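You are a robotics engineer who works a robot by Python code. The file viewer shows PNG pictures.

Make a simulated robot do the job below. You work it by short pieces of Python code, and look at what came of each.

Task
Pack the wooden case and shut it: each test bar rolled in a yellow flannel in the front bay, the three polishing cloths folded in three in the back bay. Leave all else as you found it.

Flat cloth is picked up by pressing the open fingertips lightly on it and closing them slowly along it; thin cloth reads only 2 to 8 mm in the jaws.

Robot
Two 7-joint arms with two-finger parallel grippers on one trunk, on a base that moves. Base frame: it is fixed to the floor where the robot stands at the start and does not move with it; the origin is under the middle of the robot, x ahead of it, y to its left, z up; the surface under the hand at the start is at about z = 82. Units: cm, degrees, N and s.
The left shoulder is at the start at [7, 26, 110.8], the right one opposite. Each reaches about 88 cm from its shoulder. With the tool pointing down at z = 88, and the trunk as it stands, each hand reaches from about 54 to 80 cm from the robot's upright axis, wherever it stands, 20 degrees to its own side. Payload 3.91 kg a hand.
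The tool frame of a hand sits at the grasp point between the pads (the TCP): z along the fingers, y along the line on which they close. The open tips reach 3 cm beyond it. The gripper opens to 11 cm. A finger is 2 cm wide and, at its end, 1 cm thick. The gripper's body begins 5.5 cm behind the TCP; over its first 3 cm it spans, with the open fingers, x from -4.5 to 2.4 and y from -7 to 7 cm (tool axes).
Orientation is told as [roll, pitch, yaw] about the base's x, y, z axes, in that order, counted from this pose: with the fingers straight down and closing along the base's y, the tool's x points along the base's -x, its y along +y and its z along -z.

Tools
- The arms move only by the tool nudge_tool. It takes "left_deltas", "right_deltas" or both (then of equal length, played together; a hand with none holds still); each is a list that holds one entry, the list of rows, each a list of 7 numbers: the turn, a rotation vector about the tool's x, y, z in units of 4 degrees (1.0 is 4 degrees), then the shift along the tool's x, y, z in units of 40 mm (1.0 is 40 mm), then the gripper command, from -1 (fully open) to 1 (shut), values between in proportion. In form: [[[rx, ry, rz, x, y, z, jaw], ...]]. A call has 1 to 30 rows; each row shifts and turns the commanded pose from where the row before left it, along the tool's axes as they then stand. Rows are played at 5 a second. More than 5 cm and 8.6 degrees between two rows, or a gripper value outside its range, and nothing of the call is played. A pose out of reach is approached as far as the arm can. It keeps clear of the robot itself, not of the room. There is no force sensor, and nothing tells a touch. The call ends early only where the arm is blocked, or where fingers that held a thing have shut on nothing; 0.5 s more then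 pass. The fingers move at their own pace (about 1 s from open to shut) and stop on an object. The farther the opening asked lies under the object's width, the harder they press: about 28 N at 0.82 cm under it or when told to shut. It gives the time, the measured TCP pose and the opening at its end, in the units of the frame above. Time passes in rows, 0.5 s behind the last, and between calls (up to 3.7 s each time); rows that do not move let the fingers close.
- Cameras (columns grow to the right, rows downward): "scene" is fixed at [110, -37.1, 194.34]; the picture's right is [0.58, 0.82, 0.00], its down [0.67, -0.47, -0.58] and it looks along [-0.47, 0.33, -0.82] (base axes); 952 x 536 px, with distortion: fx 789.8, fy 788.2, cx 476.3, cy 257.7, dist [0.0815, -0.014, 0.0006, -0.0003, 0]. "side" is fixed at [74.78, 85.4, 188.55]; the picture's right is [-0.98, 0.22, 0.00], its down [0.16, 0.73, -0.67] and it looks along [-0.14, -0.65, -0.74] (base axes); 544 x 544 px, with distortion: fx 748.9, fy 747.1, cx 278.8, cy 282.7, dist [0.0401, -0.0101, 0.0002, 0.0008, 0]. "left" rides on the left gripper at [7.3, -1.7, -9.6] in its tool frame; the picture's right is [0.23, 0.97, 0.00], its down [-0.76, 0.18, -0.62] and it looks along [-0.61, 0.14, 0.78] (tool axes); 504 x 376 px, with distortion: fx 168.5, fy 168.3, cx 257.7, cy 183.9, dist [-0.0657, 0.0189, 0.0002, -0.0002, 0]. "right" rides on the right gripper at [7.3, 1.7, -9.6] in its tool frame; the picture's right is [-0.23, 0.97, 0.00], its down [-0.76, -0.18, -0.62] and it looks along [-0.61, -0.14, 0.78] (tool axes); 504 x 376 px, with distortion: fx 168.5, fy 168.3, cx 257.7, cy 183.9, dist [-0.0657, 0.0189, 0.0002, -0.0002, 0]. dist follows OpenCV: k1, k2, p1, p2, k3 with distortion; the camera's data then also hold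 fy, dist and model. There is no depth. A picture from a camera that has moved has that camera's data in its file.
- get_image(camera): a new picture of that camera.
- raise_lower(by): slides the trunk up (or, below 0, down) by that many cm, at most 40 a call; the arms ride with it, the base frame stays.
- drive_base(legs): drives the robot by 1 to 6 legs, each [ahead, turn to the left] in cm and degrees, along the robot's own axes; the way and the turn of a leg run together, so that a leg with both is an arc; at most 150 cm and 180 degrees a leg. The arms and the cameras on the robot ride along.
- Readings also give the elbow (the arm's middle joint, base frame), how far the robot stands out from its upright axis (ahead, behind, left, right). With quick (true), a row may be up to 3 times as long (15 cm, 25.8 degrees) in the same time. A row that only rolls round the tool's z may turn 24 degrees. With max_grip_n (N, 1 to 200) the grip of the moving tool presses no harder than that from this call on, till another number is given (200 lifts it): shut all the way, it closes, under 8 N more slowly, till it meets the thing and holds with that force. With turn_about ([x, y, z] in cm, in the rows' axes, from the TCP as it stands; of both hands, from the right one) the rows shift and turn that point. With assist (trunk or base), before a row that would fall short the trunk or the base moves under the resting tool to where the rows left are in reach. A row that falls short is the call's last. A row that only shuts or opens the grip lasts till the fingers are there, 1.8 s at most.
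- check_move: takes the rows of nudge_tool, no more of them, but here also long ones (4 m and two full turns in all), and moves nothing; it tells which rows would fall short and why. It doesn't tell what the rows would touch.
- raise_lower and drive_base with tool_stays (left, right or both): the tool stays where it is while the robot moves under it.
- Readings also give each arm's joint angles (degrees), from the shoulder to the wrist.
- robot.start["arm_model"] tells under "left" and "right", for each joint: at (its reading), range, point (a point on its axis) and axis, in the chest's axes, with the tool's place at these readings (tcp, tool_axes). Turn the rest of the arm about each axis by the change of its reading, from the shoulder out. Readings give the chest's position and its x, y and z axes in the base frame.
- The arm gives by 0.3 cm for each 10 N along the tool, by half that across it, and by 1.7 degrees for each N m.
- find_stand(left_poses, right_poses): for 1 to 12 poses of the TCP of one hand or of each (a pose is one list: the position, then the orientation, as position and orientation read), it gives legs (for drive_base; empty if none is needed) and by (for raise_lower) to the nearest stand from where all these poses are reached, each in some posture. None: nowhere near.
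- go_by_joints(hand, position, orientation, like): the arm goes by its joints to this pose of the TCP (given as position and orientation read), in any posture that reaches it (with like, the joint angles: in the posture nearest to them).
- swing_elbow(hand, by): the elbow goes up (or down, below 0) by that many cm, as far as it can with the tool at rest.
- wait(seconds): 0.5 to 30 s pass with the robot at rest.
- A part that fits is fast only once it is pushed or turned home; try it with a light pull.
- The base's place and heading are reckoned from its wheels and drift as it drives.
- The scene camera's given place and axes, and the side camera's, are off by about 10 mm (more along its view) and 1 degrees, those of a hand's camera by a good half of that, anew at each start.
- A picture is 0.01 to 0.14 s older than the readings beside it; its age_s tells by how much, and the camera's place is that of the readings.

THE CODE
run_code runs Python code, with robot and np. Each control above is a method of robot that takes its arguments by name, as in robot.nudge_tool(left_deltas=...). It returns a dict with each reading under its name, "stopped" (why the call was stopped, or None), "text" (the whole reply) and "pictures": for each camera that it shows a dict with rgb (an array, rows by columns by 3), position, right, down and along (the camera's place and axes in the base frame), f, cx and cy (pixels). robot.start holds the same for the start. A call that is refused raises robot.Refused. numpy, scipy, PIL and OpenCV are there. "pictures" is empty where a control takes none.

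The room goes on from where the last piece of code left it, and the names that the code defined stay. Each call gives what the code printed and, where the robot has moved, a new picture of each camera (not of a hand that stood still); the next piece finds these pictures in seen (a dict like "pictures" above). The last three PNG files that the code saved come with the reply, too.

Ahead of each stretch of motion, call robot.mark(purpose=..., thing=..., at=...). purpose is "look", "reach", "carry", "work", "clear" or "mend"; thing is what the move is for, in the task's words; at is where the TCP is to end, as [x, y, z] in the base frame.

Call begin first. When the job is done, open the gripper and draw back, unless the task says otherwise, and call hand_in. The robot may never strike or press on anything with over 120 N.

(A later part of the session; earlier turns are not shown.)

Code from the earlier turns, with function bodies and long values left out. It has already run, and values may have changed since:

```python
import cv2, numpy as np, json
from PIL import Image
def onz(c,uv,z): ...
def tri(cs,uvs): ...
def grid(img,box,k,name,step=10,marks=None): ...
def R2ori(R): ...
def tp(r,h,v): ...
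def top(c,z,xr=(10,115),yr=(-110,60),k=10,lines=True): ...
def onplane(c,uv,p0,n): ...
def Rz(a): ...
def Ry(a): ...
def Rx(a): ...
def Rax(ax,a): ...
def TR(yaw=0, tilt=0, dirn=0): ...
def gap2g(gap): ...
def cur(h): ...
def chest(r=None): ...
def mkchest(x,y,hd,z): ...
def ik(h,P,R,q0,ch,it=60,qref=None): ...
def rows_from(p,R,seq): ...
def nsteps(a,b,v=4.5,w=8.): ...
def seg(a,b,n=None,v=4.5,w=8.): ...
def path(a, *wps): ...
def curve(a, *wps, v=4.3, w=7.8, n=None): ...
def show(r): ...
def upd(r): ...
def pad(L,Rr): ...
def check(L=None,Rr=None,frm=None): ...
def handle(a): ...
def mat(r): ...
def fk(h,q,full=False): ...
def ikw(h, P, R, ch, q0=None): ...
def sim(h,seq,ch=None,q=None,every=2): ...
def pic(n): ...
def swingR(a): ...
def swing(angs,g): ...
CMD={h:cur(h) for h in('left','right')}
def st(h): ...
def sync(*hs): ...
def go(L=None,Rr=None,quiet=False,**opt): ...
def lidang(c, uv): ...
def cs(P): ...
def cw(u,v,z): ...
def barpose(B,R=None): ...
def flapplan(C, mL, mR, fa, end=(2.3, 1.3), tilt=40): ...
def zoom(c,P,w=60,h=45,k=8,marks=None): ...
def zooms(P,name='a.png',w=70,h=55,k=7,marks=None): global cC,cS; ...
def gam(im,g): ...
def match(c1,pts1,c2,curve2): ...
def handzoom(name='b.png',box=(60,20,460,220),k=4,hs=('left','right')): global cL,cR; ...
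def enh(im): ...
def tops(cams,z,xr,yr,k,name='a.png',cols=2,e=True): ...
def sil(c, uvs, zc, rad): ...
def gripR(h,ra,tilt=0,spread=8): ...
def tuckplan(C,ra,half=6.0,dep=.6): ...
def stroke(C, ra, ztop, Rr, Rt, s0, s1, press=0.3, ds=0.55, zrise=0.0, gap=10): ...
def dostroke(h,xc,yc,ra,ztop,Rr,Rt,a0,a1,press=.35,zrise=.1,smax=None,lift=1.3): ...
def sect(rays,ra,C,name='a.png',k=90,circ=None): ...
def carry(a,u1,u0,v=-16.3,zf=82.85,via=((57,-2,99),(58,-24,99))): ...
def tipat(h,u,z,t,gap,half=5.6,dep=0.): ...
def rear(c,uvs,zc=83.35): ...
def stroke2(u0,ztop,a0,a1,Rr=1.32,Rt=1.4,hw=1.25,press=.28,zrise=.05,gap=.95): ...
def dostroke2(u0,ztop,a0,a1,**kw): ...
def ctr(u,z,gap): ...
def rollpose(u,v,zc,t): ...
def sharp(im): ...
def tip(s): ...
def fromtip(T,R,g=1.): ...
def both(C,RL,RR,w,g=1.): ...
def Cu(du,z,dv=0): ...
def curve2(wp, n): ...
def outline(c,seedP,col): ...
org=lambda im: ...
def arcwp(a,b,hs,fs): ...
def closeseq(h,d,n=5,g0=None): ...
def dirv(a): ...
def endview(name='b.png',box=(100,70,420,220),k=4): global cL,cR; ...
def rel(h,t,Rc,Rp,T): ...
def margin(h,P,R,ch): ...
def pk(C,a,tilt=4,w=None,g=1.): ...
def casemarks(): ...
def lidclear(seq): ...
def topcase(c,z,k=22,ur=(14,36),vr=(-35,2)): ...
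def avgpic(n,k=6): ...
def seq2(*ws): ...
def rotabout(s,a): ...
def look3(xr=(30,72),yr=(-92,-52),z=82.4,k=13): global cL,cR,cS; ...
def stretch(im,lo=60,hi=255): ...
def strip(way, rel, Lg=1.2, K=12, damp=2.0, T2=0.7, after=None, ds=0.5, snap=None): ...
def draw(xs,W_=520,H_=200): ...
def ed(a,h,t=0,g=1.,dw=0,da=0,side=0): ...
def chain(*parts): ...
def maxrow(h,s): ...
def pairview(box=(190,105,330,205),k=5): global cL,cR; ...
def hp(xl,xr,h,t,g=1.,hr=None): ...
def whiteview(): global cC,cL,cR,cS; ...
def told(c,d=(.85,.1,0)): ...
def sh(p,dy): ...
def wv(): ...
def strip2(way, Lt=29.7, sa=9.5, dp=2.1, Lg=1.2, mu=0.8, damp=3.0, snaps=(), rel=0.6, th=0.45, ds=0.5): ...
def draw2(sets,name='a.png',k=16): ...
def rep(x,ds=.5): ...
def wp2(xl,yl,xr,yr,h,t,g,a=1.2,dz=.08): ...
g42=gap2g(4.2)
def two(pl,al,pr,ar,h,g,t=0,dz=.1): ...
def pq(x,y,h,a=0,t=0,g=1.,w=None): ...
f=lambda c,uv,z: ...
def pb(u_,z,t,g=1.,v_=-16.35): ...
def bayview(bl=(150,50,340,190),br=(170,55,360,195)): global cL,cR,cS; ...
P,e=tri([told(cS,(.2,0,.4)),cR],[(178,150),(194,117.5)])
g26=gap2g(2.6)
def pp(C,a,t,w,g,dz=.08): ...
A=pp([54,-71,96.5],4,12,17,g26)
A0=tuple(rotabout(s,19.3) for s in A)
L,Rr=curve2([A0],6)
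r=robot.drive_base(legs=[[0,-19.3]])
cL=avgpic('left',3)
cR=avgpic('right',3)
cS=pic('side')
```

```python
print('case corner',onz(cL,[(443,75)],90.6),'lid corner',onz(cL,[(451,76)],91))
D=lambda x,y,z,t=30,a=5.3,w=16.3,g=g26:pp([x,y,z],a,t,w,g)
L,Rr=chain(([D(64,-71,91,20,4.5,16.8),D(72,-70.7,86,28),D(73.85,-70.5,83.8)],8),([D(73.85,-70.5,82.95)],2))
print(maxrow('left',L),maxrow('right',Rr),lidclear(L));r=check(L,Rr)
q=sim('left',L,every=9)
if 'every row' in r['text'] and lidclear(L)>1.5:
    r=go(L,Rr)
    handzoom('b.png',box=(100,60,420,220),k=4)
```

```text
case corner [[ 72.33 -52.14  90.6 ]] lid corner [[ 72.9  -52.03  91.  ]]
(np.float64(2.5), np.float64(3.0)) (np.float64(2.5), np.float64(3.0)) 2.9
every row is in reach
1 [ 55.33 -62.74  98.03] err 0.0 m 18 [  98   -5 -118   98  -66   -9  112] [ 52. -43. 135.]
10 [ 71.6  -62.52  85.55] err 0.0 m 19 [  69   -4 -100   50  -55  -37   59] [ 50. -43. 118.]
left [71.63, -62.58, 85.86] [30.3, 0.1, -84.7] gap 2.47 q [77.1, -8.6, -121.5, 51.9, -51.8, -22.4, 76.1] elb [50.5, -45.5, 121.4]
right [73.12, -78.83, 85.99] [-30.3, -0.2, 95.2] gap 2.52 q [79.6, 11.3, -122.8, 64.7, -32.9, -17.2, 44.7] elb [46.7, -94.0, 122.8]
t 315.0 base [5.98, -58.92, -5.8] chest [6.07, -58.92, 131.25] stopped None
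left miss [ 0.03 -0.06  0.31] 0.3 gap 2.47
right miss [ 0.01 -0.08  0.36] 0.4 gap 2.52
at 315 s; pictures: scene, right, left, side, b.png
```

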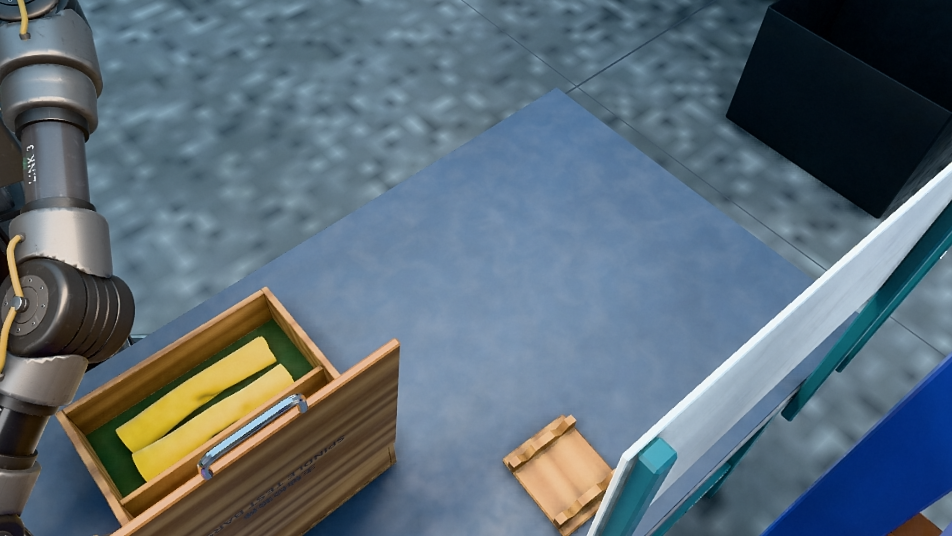

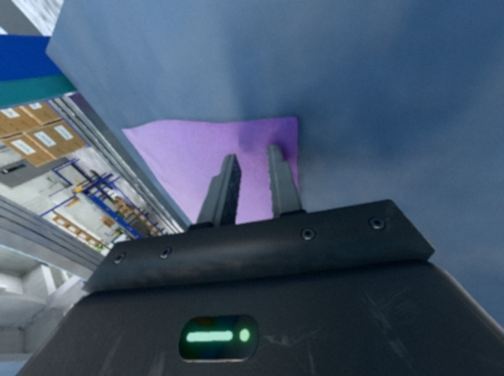

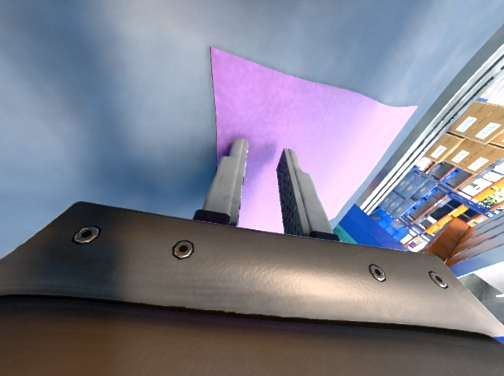

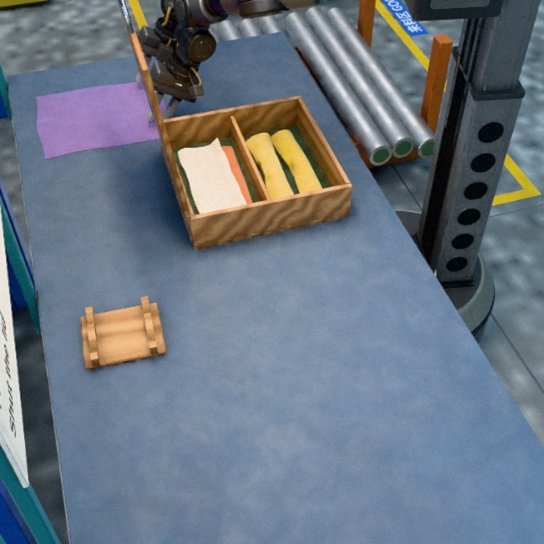

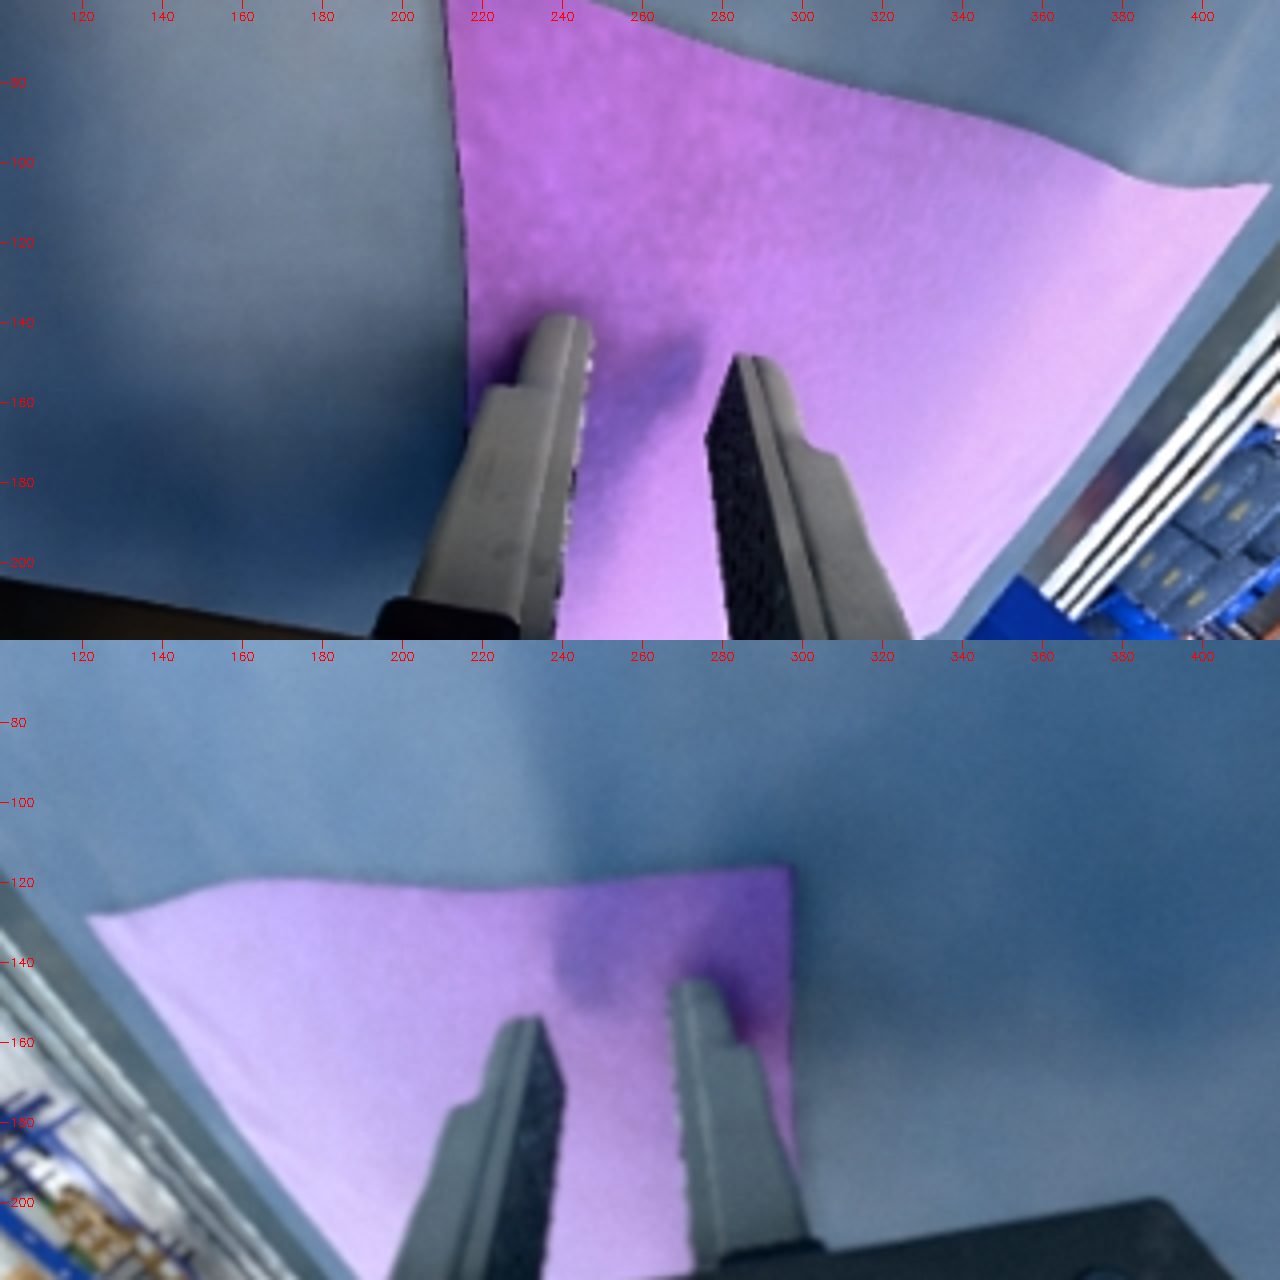

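```python
Wp=20.4
L,Rr=chain(([D(72.5,-70.85,83.05),D(53,-74.6,83.05,a=2.5)],13),
           ([D(53.2,-74.6,84.6,26,2.5,16.6,gap2g(3)),D(56.5,-74.0,85.6,12,2.5,18.6,g42),D(59.6,-73.3,84.8,0,2.5,Wp,g42)],7))
print(maxrow('left',L),maxrow('right',Rr),lidclear(L));r=check(L,Rr)
if 'every row' in r['text']:
    robot.mark(purpose='carry',thing='purple polishing cloth',at=list(np.round(L[12][0],1)))
    r=go(L[:13],Rr[:13],quiet=True)
    robot.mark(purpose='reach',thing='purple polishing cloth',at=[59.2,-63.1,84.9])
    r=go(L[13:],Rr[13:])
    cL=avgpic('left',4);cR=avgpic('right',4);cS=pic('side')
    tops([told(cS),cL,cR],82.2,(44,86),(-90,-54),14,'a.png',cols=3,e=False)
    handzoom('b.png',box=(100,60,420,220),k=4)
```

```text
(np.float64(4.7), np.float64(1.7)) (np.float64(4.7), np.float64(1.7)) 4.6
every row is in reach
left miss [ 0.14 -0.08  0.22] 0.7 gap 2.44
right miss [ 0.14 -0.07  0.22] 0.6 gap 2.5
left [59.22, -63.04, 87.73] [0.2, -0.1, -87.6] gap 4.08 q [79.8, -3.8, -111.1, 66.2, -67.1, -1.5, 79.7] elb [51.8, -42.7, 123.5]
right [60.11, -83.44, 87.79] [-0.2, -0.1, 92.6] gap 4.11 q [84.7, 17.9, -119.0, 78.2, -58.9, 0.9, 53.6] elb [46.1, -98.1, 126.4]
t 320.7 base [5.98, -58.92, -5.8] chest [6.21, -58.94, 131.3] stopped None
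left miss [ 0.06  0.07 -0.07] 0.2 gap 4.08
right miss [ 0.07  0.05 -0.09] 0.2 gap 4.11
at 321 s; pictures: scene, right, left, side, a.png, b.png
```

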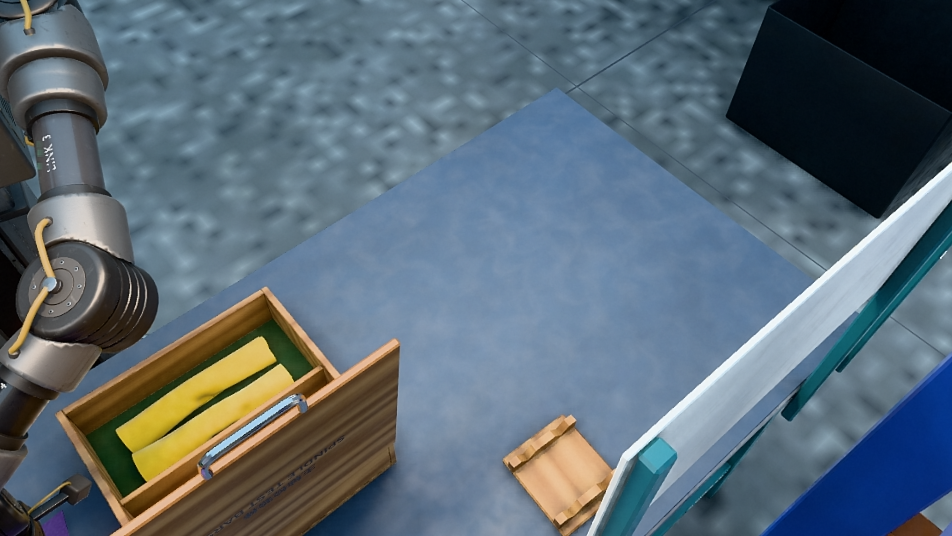

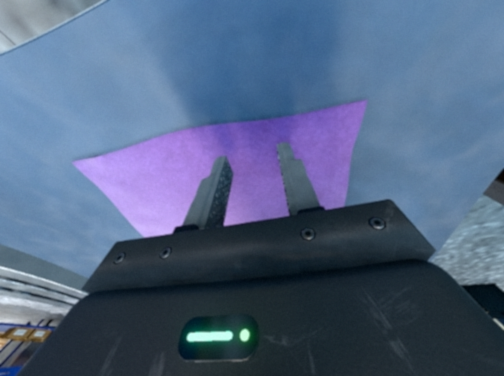

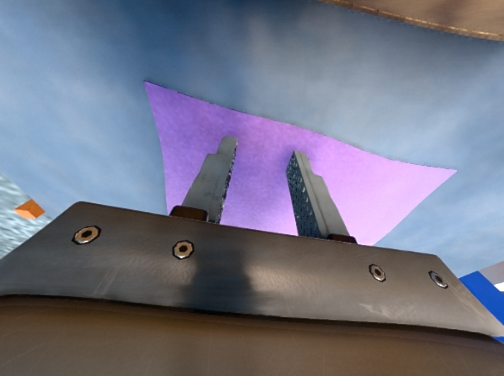

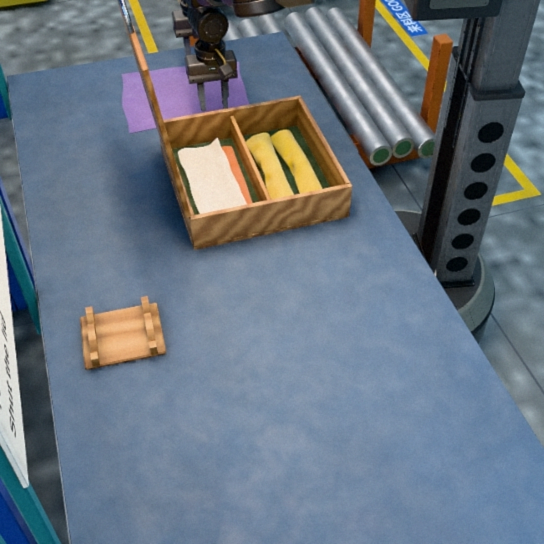

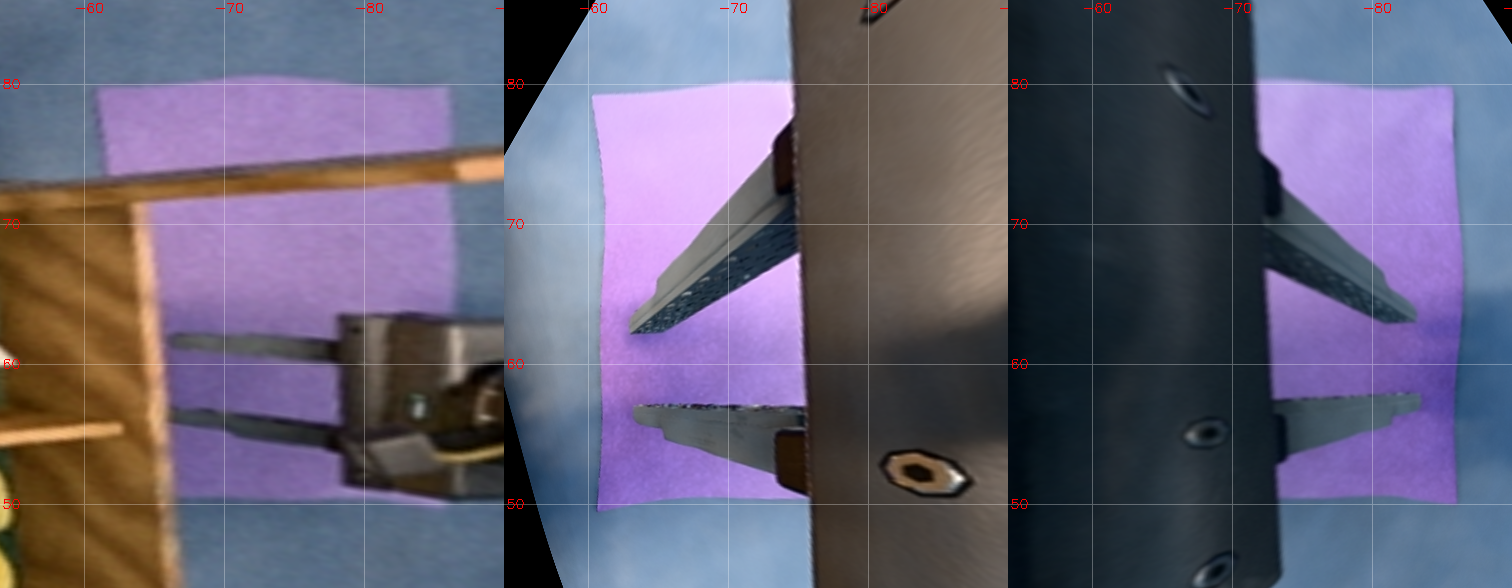

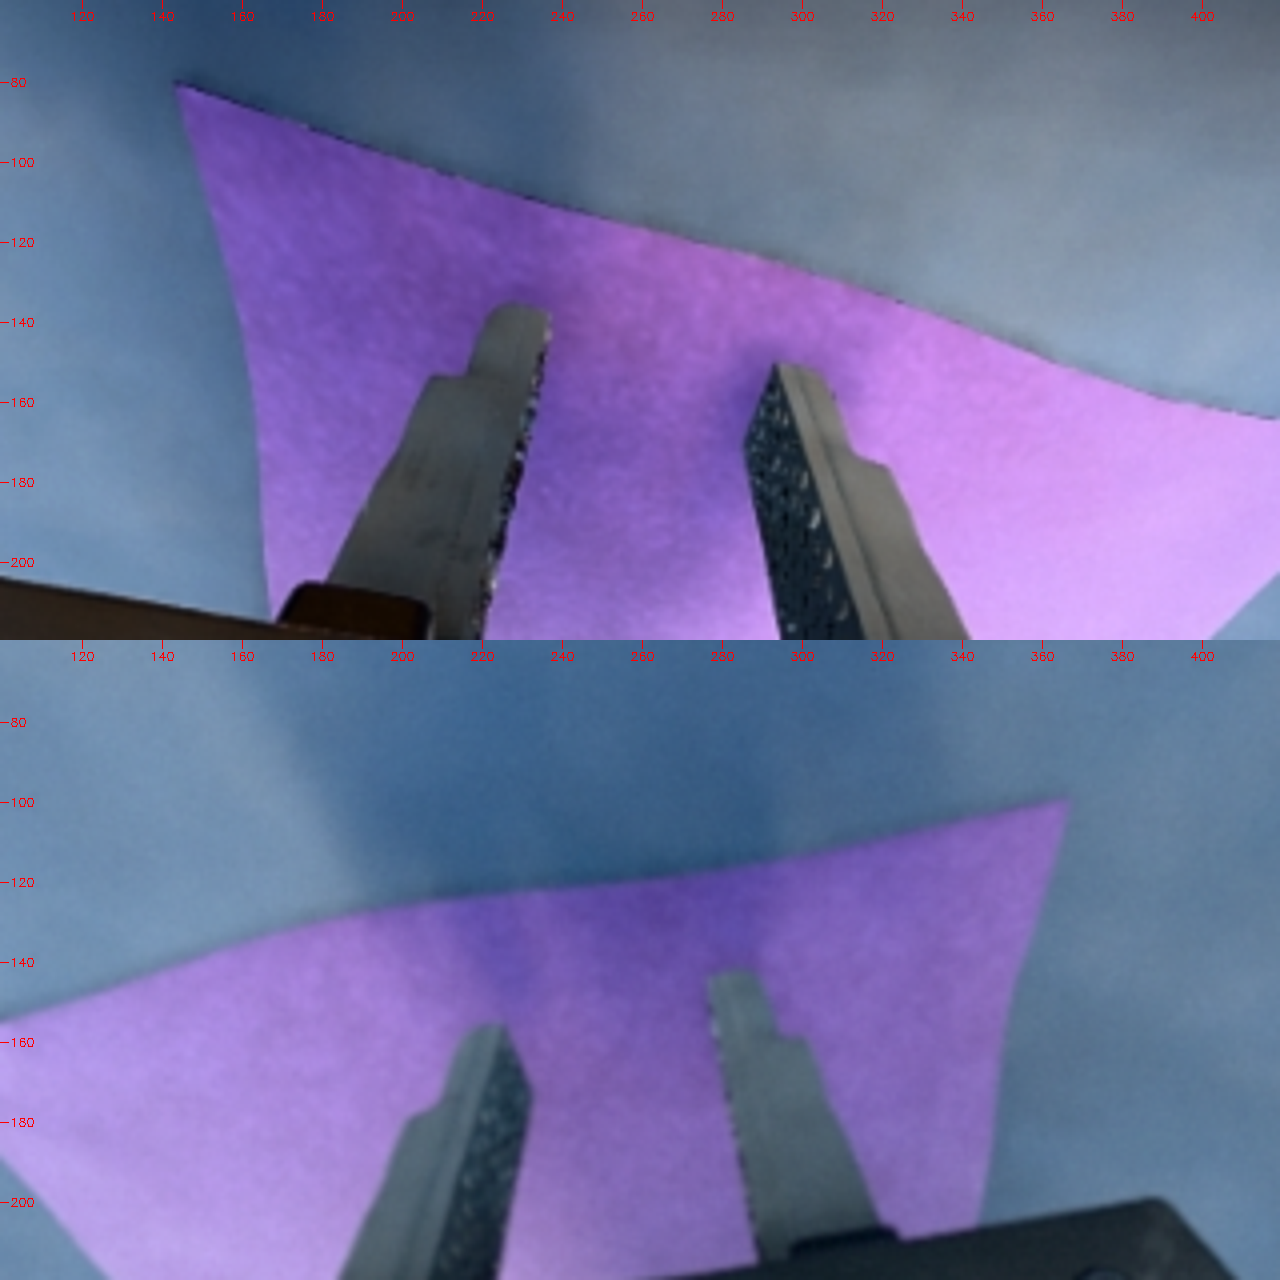

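```python
print(onz(cL,[(143.5,79.5),(152,112),(160,142),(457,169.5),(260,116)],82.2),onz(cR,[(367.5,99.5),(359,125),(351,153),(72,160.5),(250,121)],82.2))
pl=np.array([59.45,-63.15]);pr=np.array([59.8,-83.65])
L,Rr=chain(([two(pl,1,pr,1,.6,g42),two(pl,1,pr,1,-.1,g42)],4),([two(pl,1,pr,1,-.1,g42)],1))
robot.mark(purpose='reach',thing='purple polishing cloth',at=[59.45,-63.15,84.9])
r=go(L,Rr,quiet=True)
handzoom('a.png',box=(140,60,380,200),k=5)
ok=all(.08<(cur(h)[0]-CMD[h][0])[2]<.5 for h in('left','right'));print(ok)
if ok:
    r=go(closeseq('left',dirv(1)*.6,7),closeseq('right',dirv(1)*.6,7))
    handzoom('b.png',box=(120,60,400,200),k=5)
```

```text
[[ 49.52 -60.56  82.2 ]
 [ 49.91 -62.84  82.2 ]
 [ 50.37 -65.43  82.2 ]
 [ 79.17 -60.21  82.2 ]
 [ 58.43 -60.89  82.2 ]] [[ 49.96 -86.01  82.2 ]
 [ 50.32 -83.9   82.2 ]
 [ 50.66 -81.08  82.2 ]
 [ 79.57 -85.84  82.2 ]
 [ 59.89 -85.99  82.2 ]]
left miss [0.04 0.13 0.24] 0.2 gap 4.08
right miss [0.04 0.13 0.23] 0.2 gap 4.11
True
left [59.95, -63.1, 85.14] [-0.4, -0.1, -88.9] gap 0.0 q [77.0, -6.0, -113.3, 58.3, -64.8, 0.5, 73.7] elb [51.0, -44.0, 121.7]
right [60.34, -83.41, 85.23] [0.2, -0.1, 91.2] gap 0.55 q [81.5, 16.4, -119.3, 72.9, -57.4, 1.3, 52.1] elb [46.1, -97.1, 124.3]
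t 325.2 base [5.97, -58.92, -5.8] chest [6.0, -58.88, 131.3] stopped None
left miss [-0.1   0.04  0.24] 0.4 gap 0.0
right miss [-0.06  0.23  0.23] 0.3 gap 0.55
at 325 s; pictures: scene, right, left, side, a.png, b.png
```

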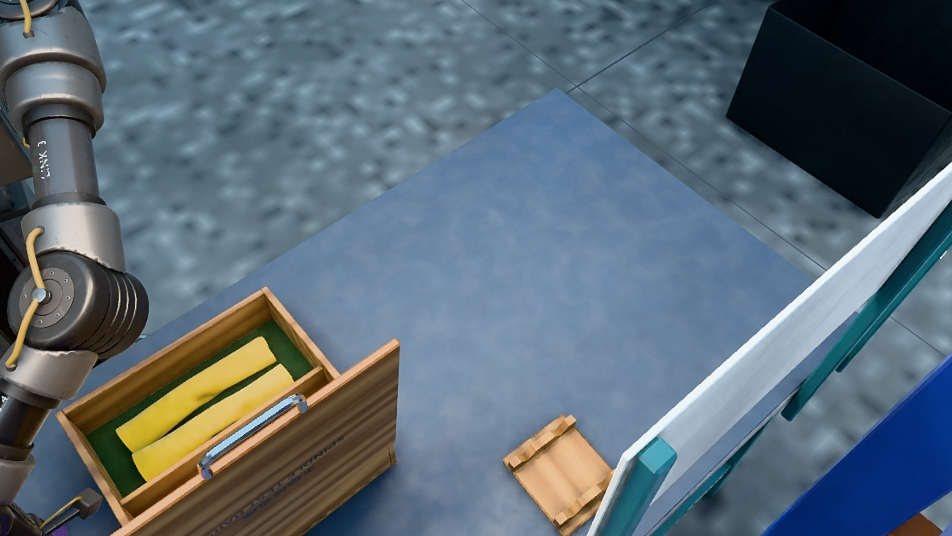

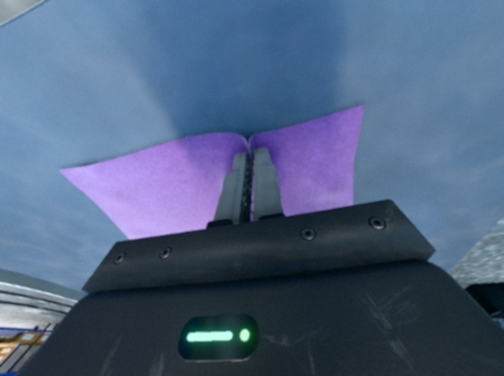

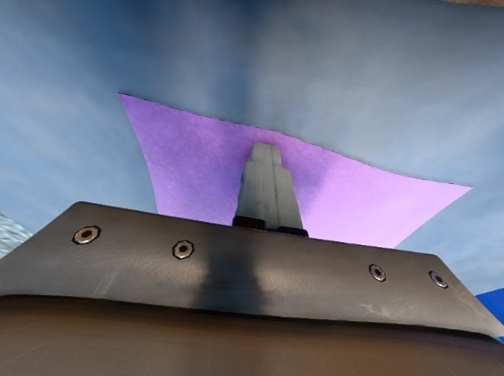

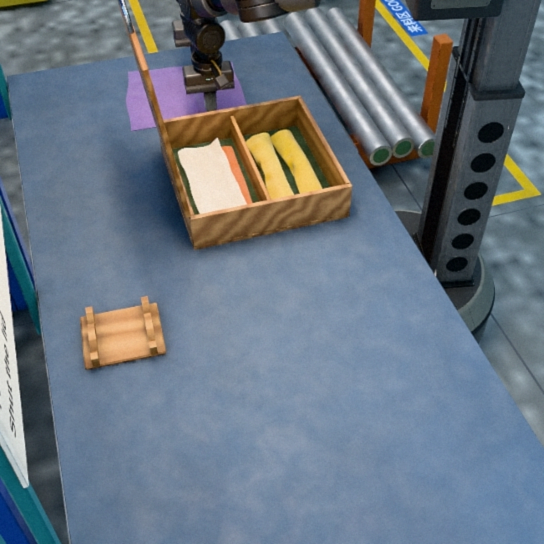

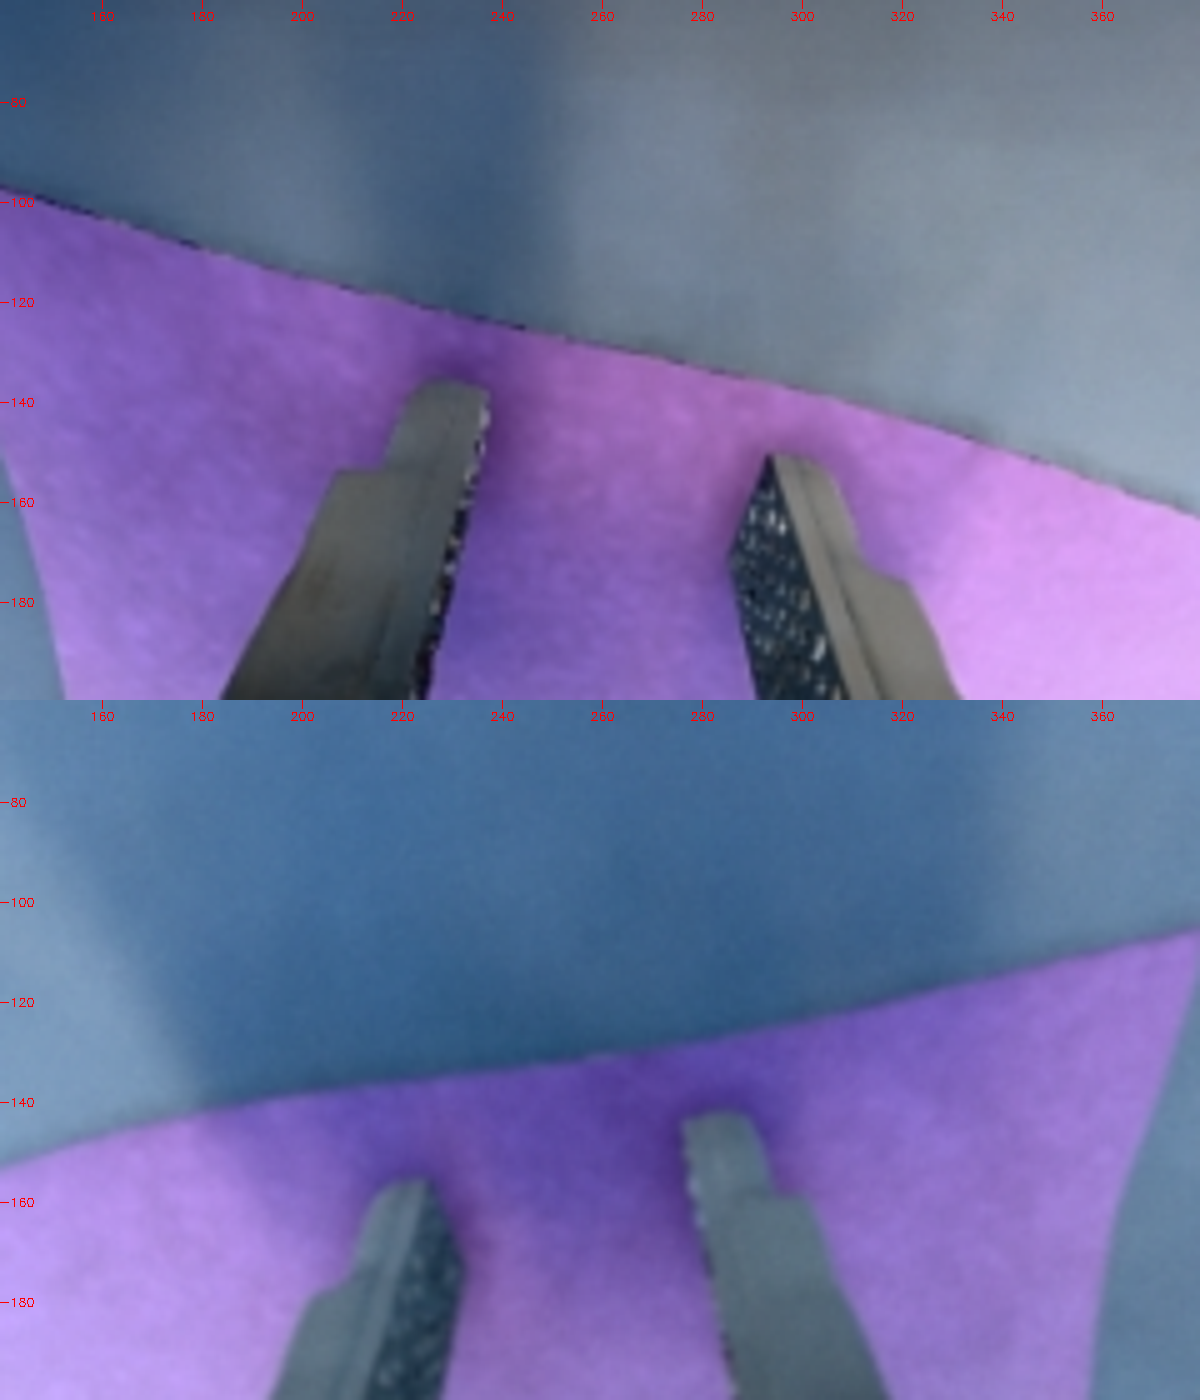

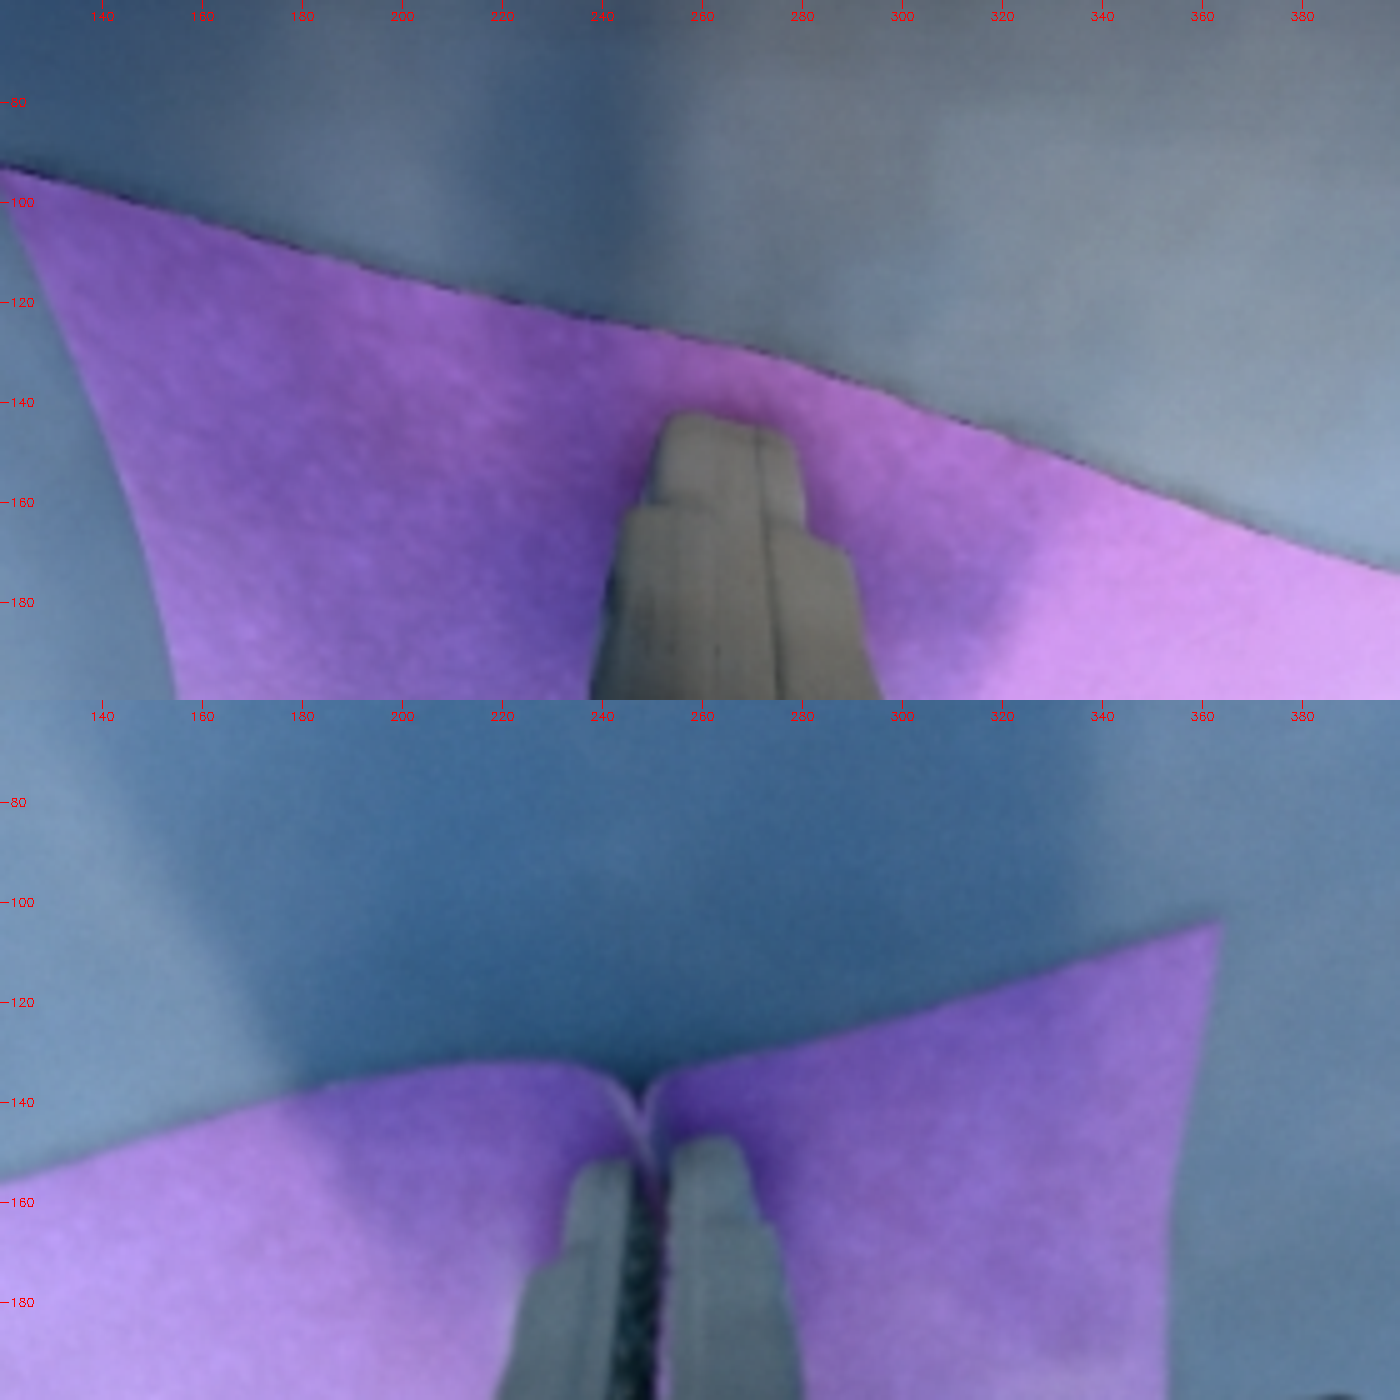

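```python
g44=gap2g(4.4)
Pl,Rl,_=st('left');Pr,Rr_,_=st('right')
L=path(st('left'),(Pl+[0,0,.9],None,1.,2),(Pl+[-.4,0,1.3],None,g44,3))
Rr=path(st('right'),(Pr+[0,.2,3.0],None,1.,5))
robot.mark(purpose='mend',thing='purple polishing cloth',at=[59.6,-63.15,84.85])
r=go(L,Rr)
cL=avgpic('left',4);cR=avgpic('right',4);cS=avgpic('side',4)
tops([told(cS),cL,cR],82.2,(44,86),(-90,-54),14,'a.png',cols=3,e=False)
handzoom('b.png',box=(100,60,420,240),k=4)
```

```text
left [59.7, -63.15, 86.1] [0.2, 0.0, -88.8] gap 4.34 q [78.1, -5.0, -112.1, 62.1, -65.9, -1.2, 76.0] elb [51.3, -43.4, 122.4]
right [60.44, -83.36, 87.95] [0.0, -0.1, 91.0] gap 0.23 q [85.1, 17.4, -119.2, 77.4, -59.0, 1.8, 55.0] elb [46.2, -97.8, 126.5]
t 327.5 base [5.98, -58.92, -5.8] chest [6.24, -58.95, 131.23] stopped None
left miss [ 0.05 -0.01 -0.1 ] 0.3 gap 4.34
right miss [ 0.04  0.08 -0.05] 0.1 gap 0.23
at 328 s; pictures: scene, right, left, side, a.png, b.png
```

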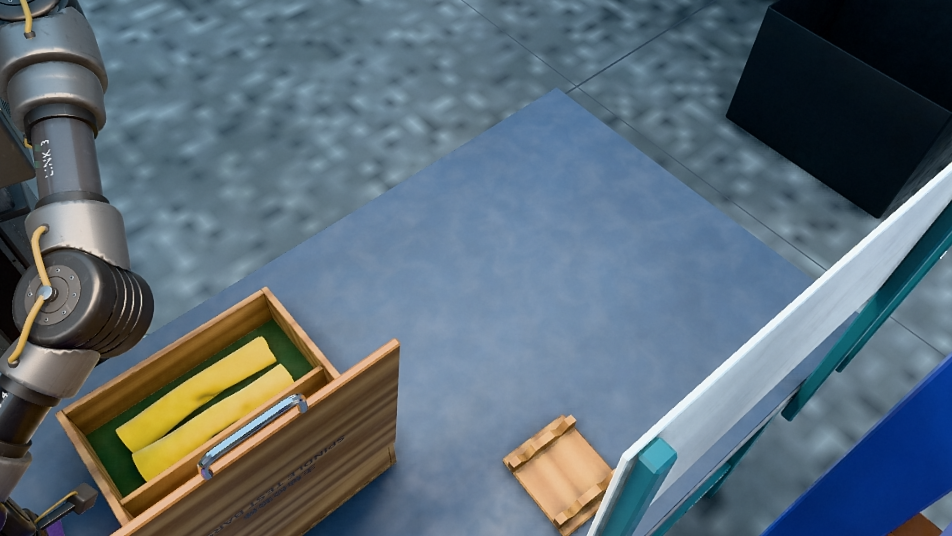

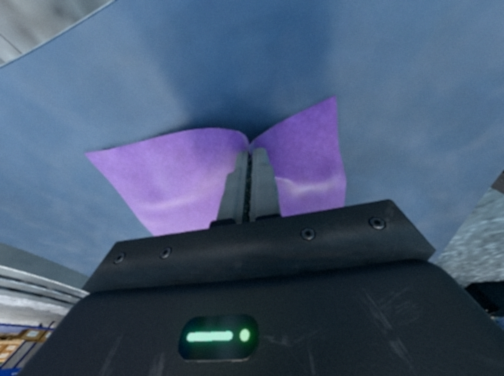

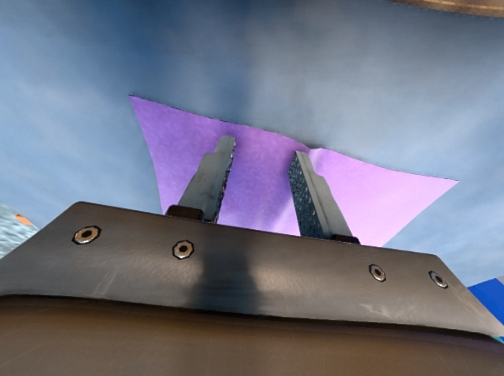

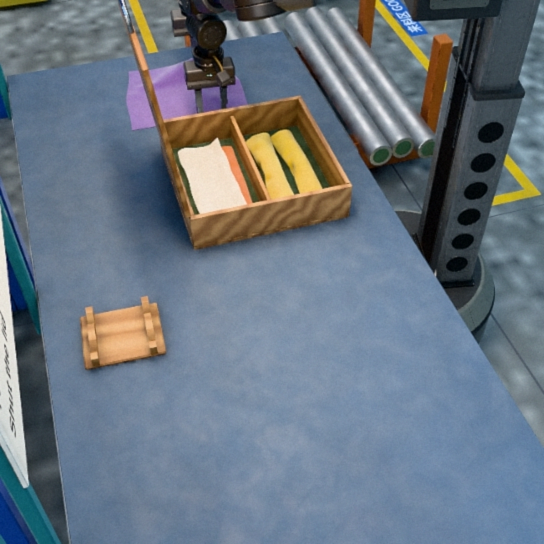

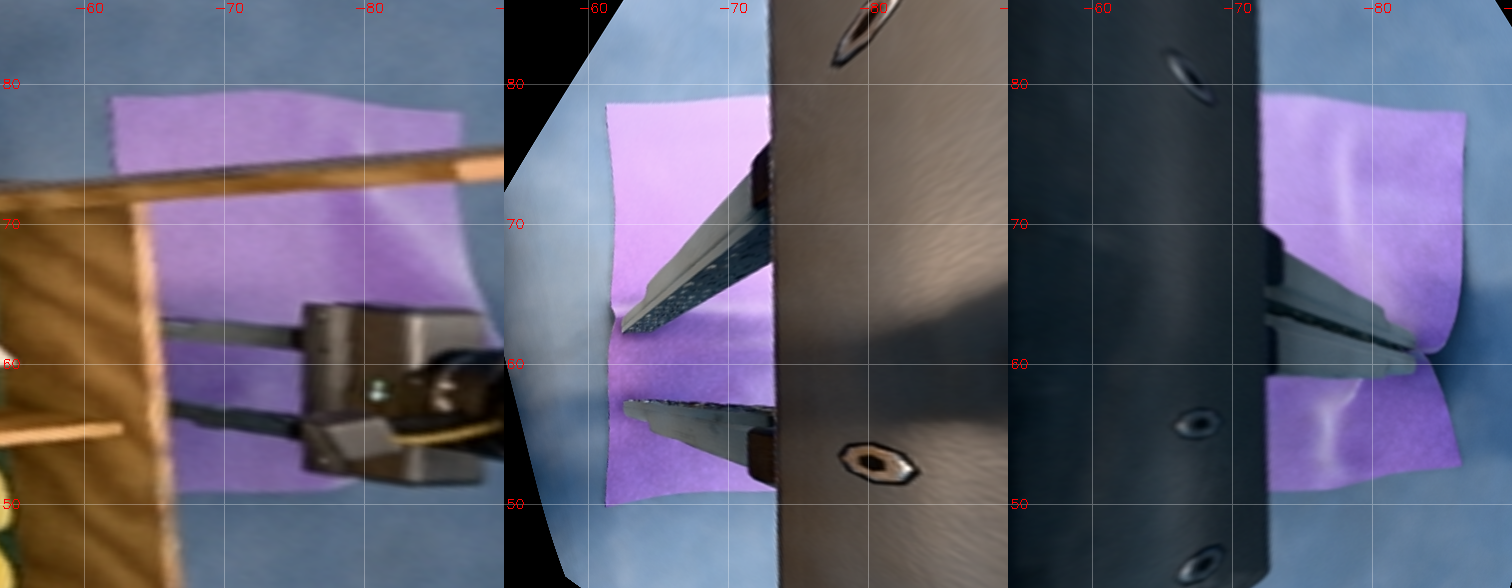

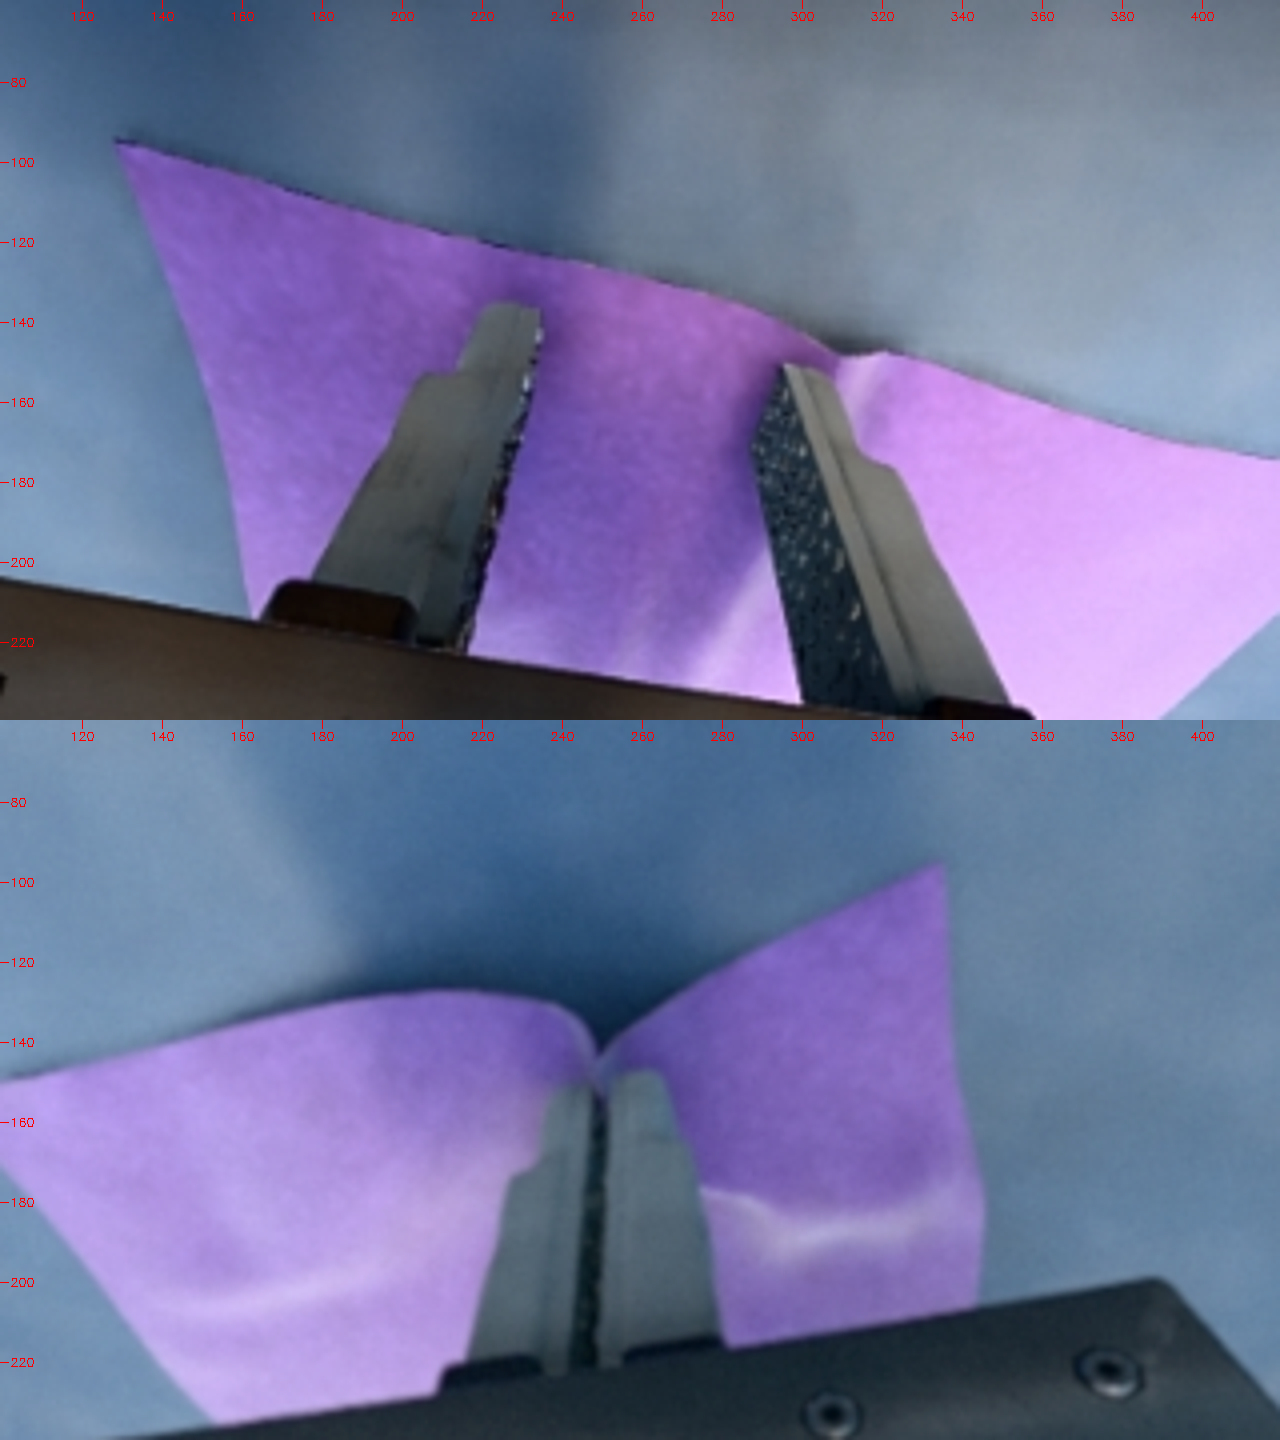

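```python
T=two([59.95,-63.6],1,pr,1,-.15,gap2g(4.0))[0]
L=path(st('left'),(T[0]+[0,0,.6],T[1],g44,2),(T[0],T[1],T[2],2))
L+=path(L[-1],(T[0]+[.2,0,0],None,1.,9),(None,None,1.,1))
r=go(L,None)
handzoom('b.png',box=(100,60,420,240),k=4)
```

```text
left [60.16, -63.59, 85.14] [0.1, 0.1, -88.9] gap 0.52 q [76.9, -6.7, -113.0, 57.5, -65.1, 0.0, 73.7] elb [50.8, -44.5, 121.6]
right [60.39, -83.37, 88.03] [0.0, -0.1, 91.0] gap 0.23 q [85.1, 17.5, -119.1, 77.4, -59.1, 1.8, 55.0] elb [46.2, -97.8, 126.6]
t 335.8 base [5.98, -58.92, -5.8] chest [6.15, -58.94, 131.23] stopped None
left miss [0.01 0.01 0.29] 0.2 gap 0.52
at 336 s; pictures: scene, left, side, b.png
```

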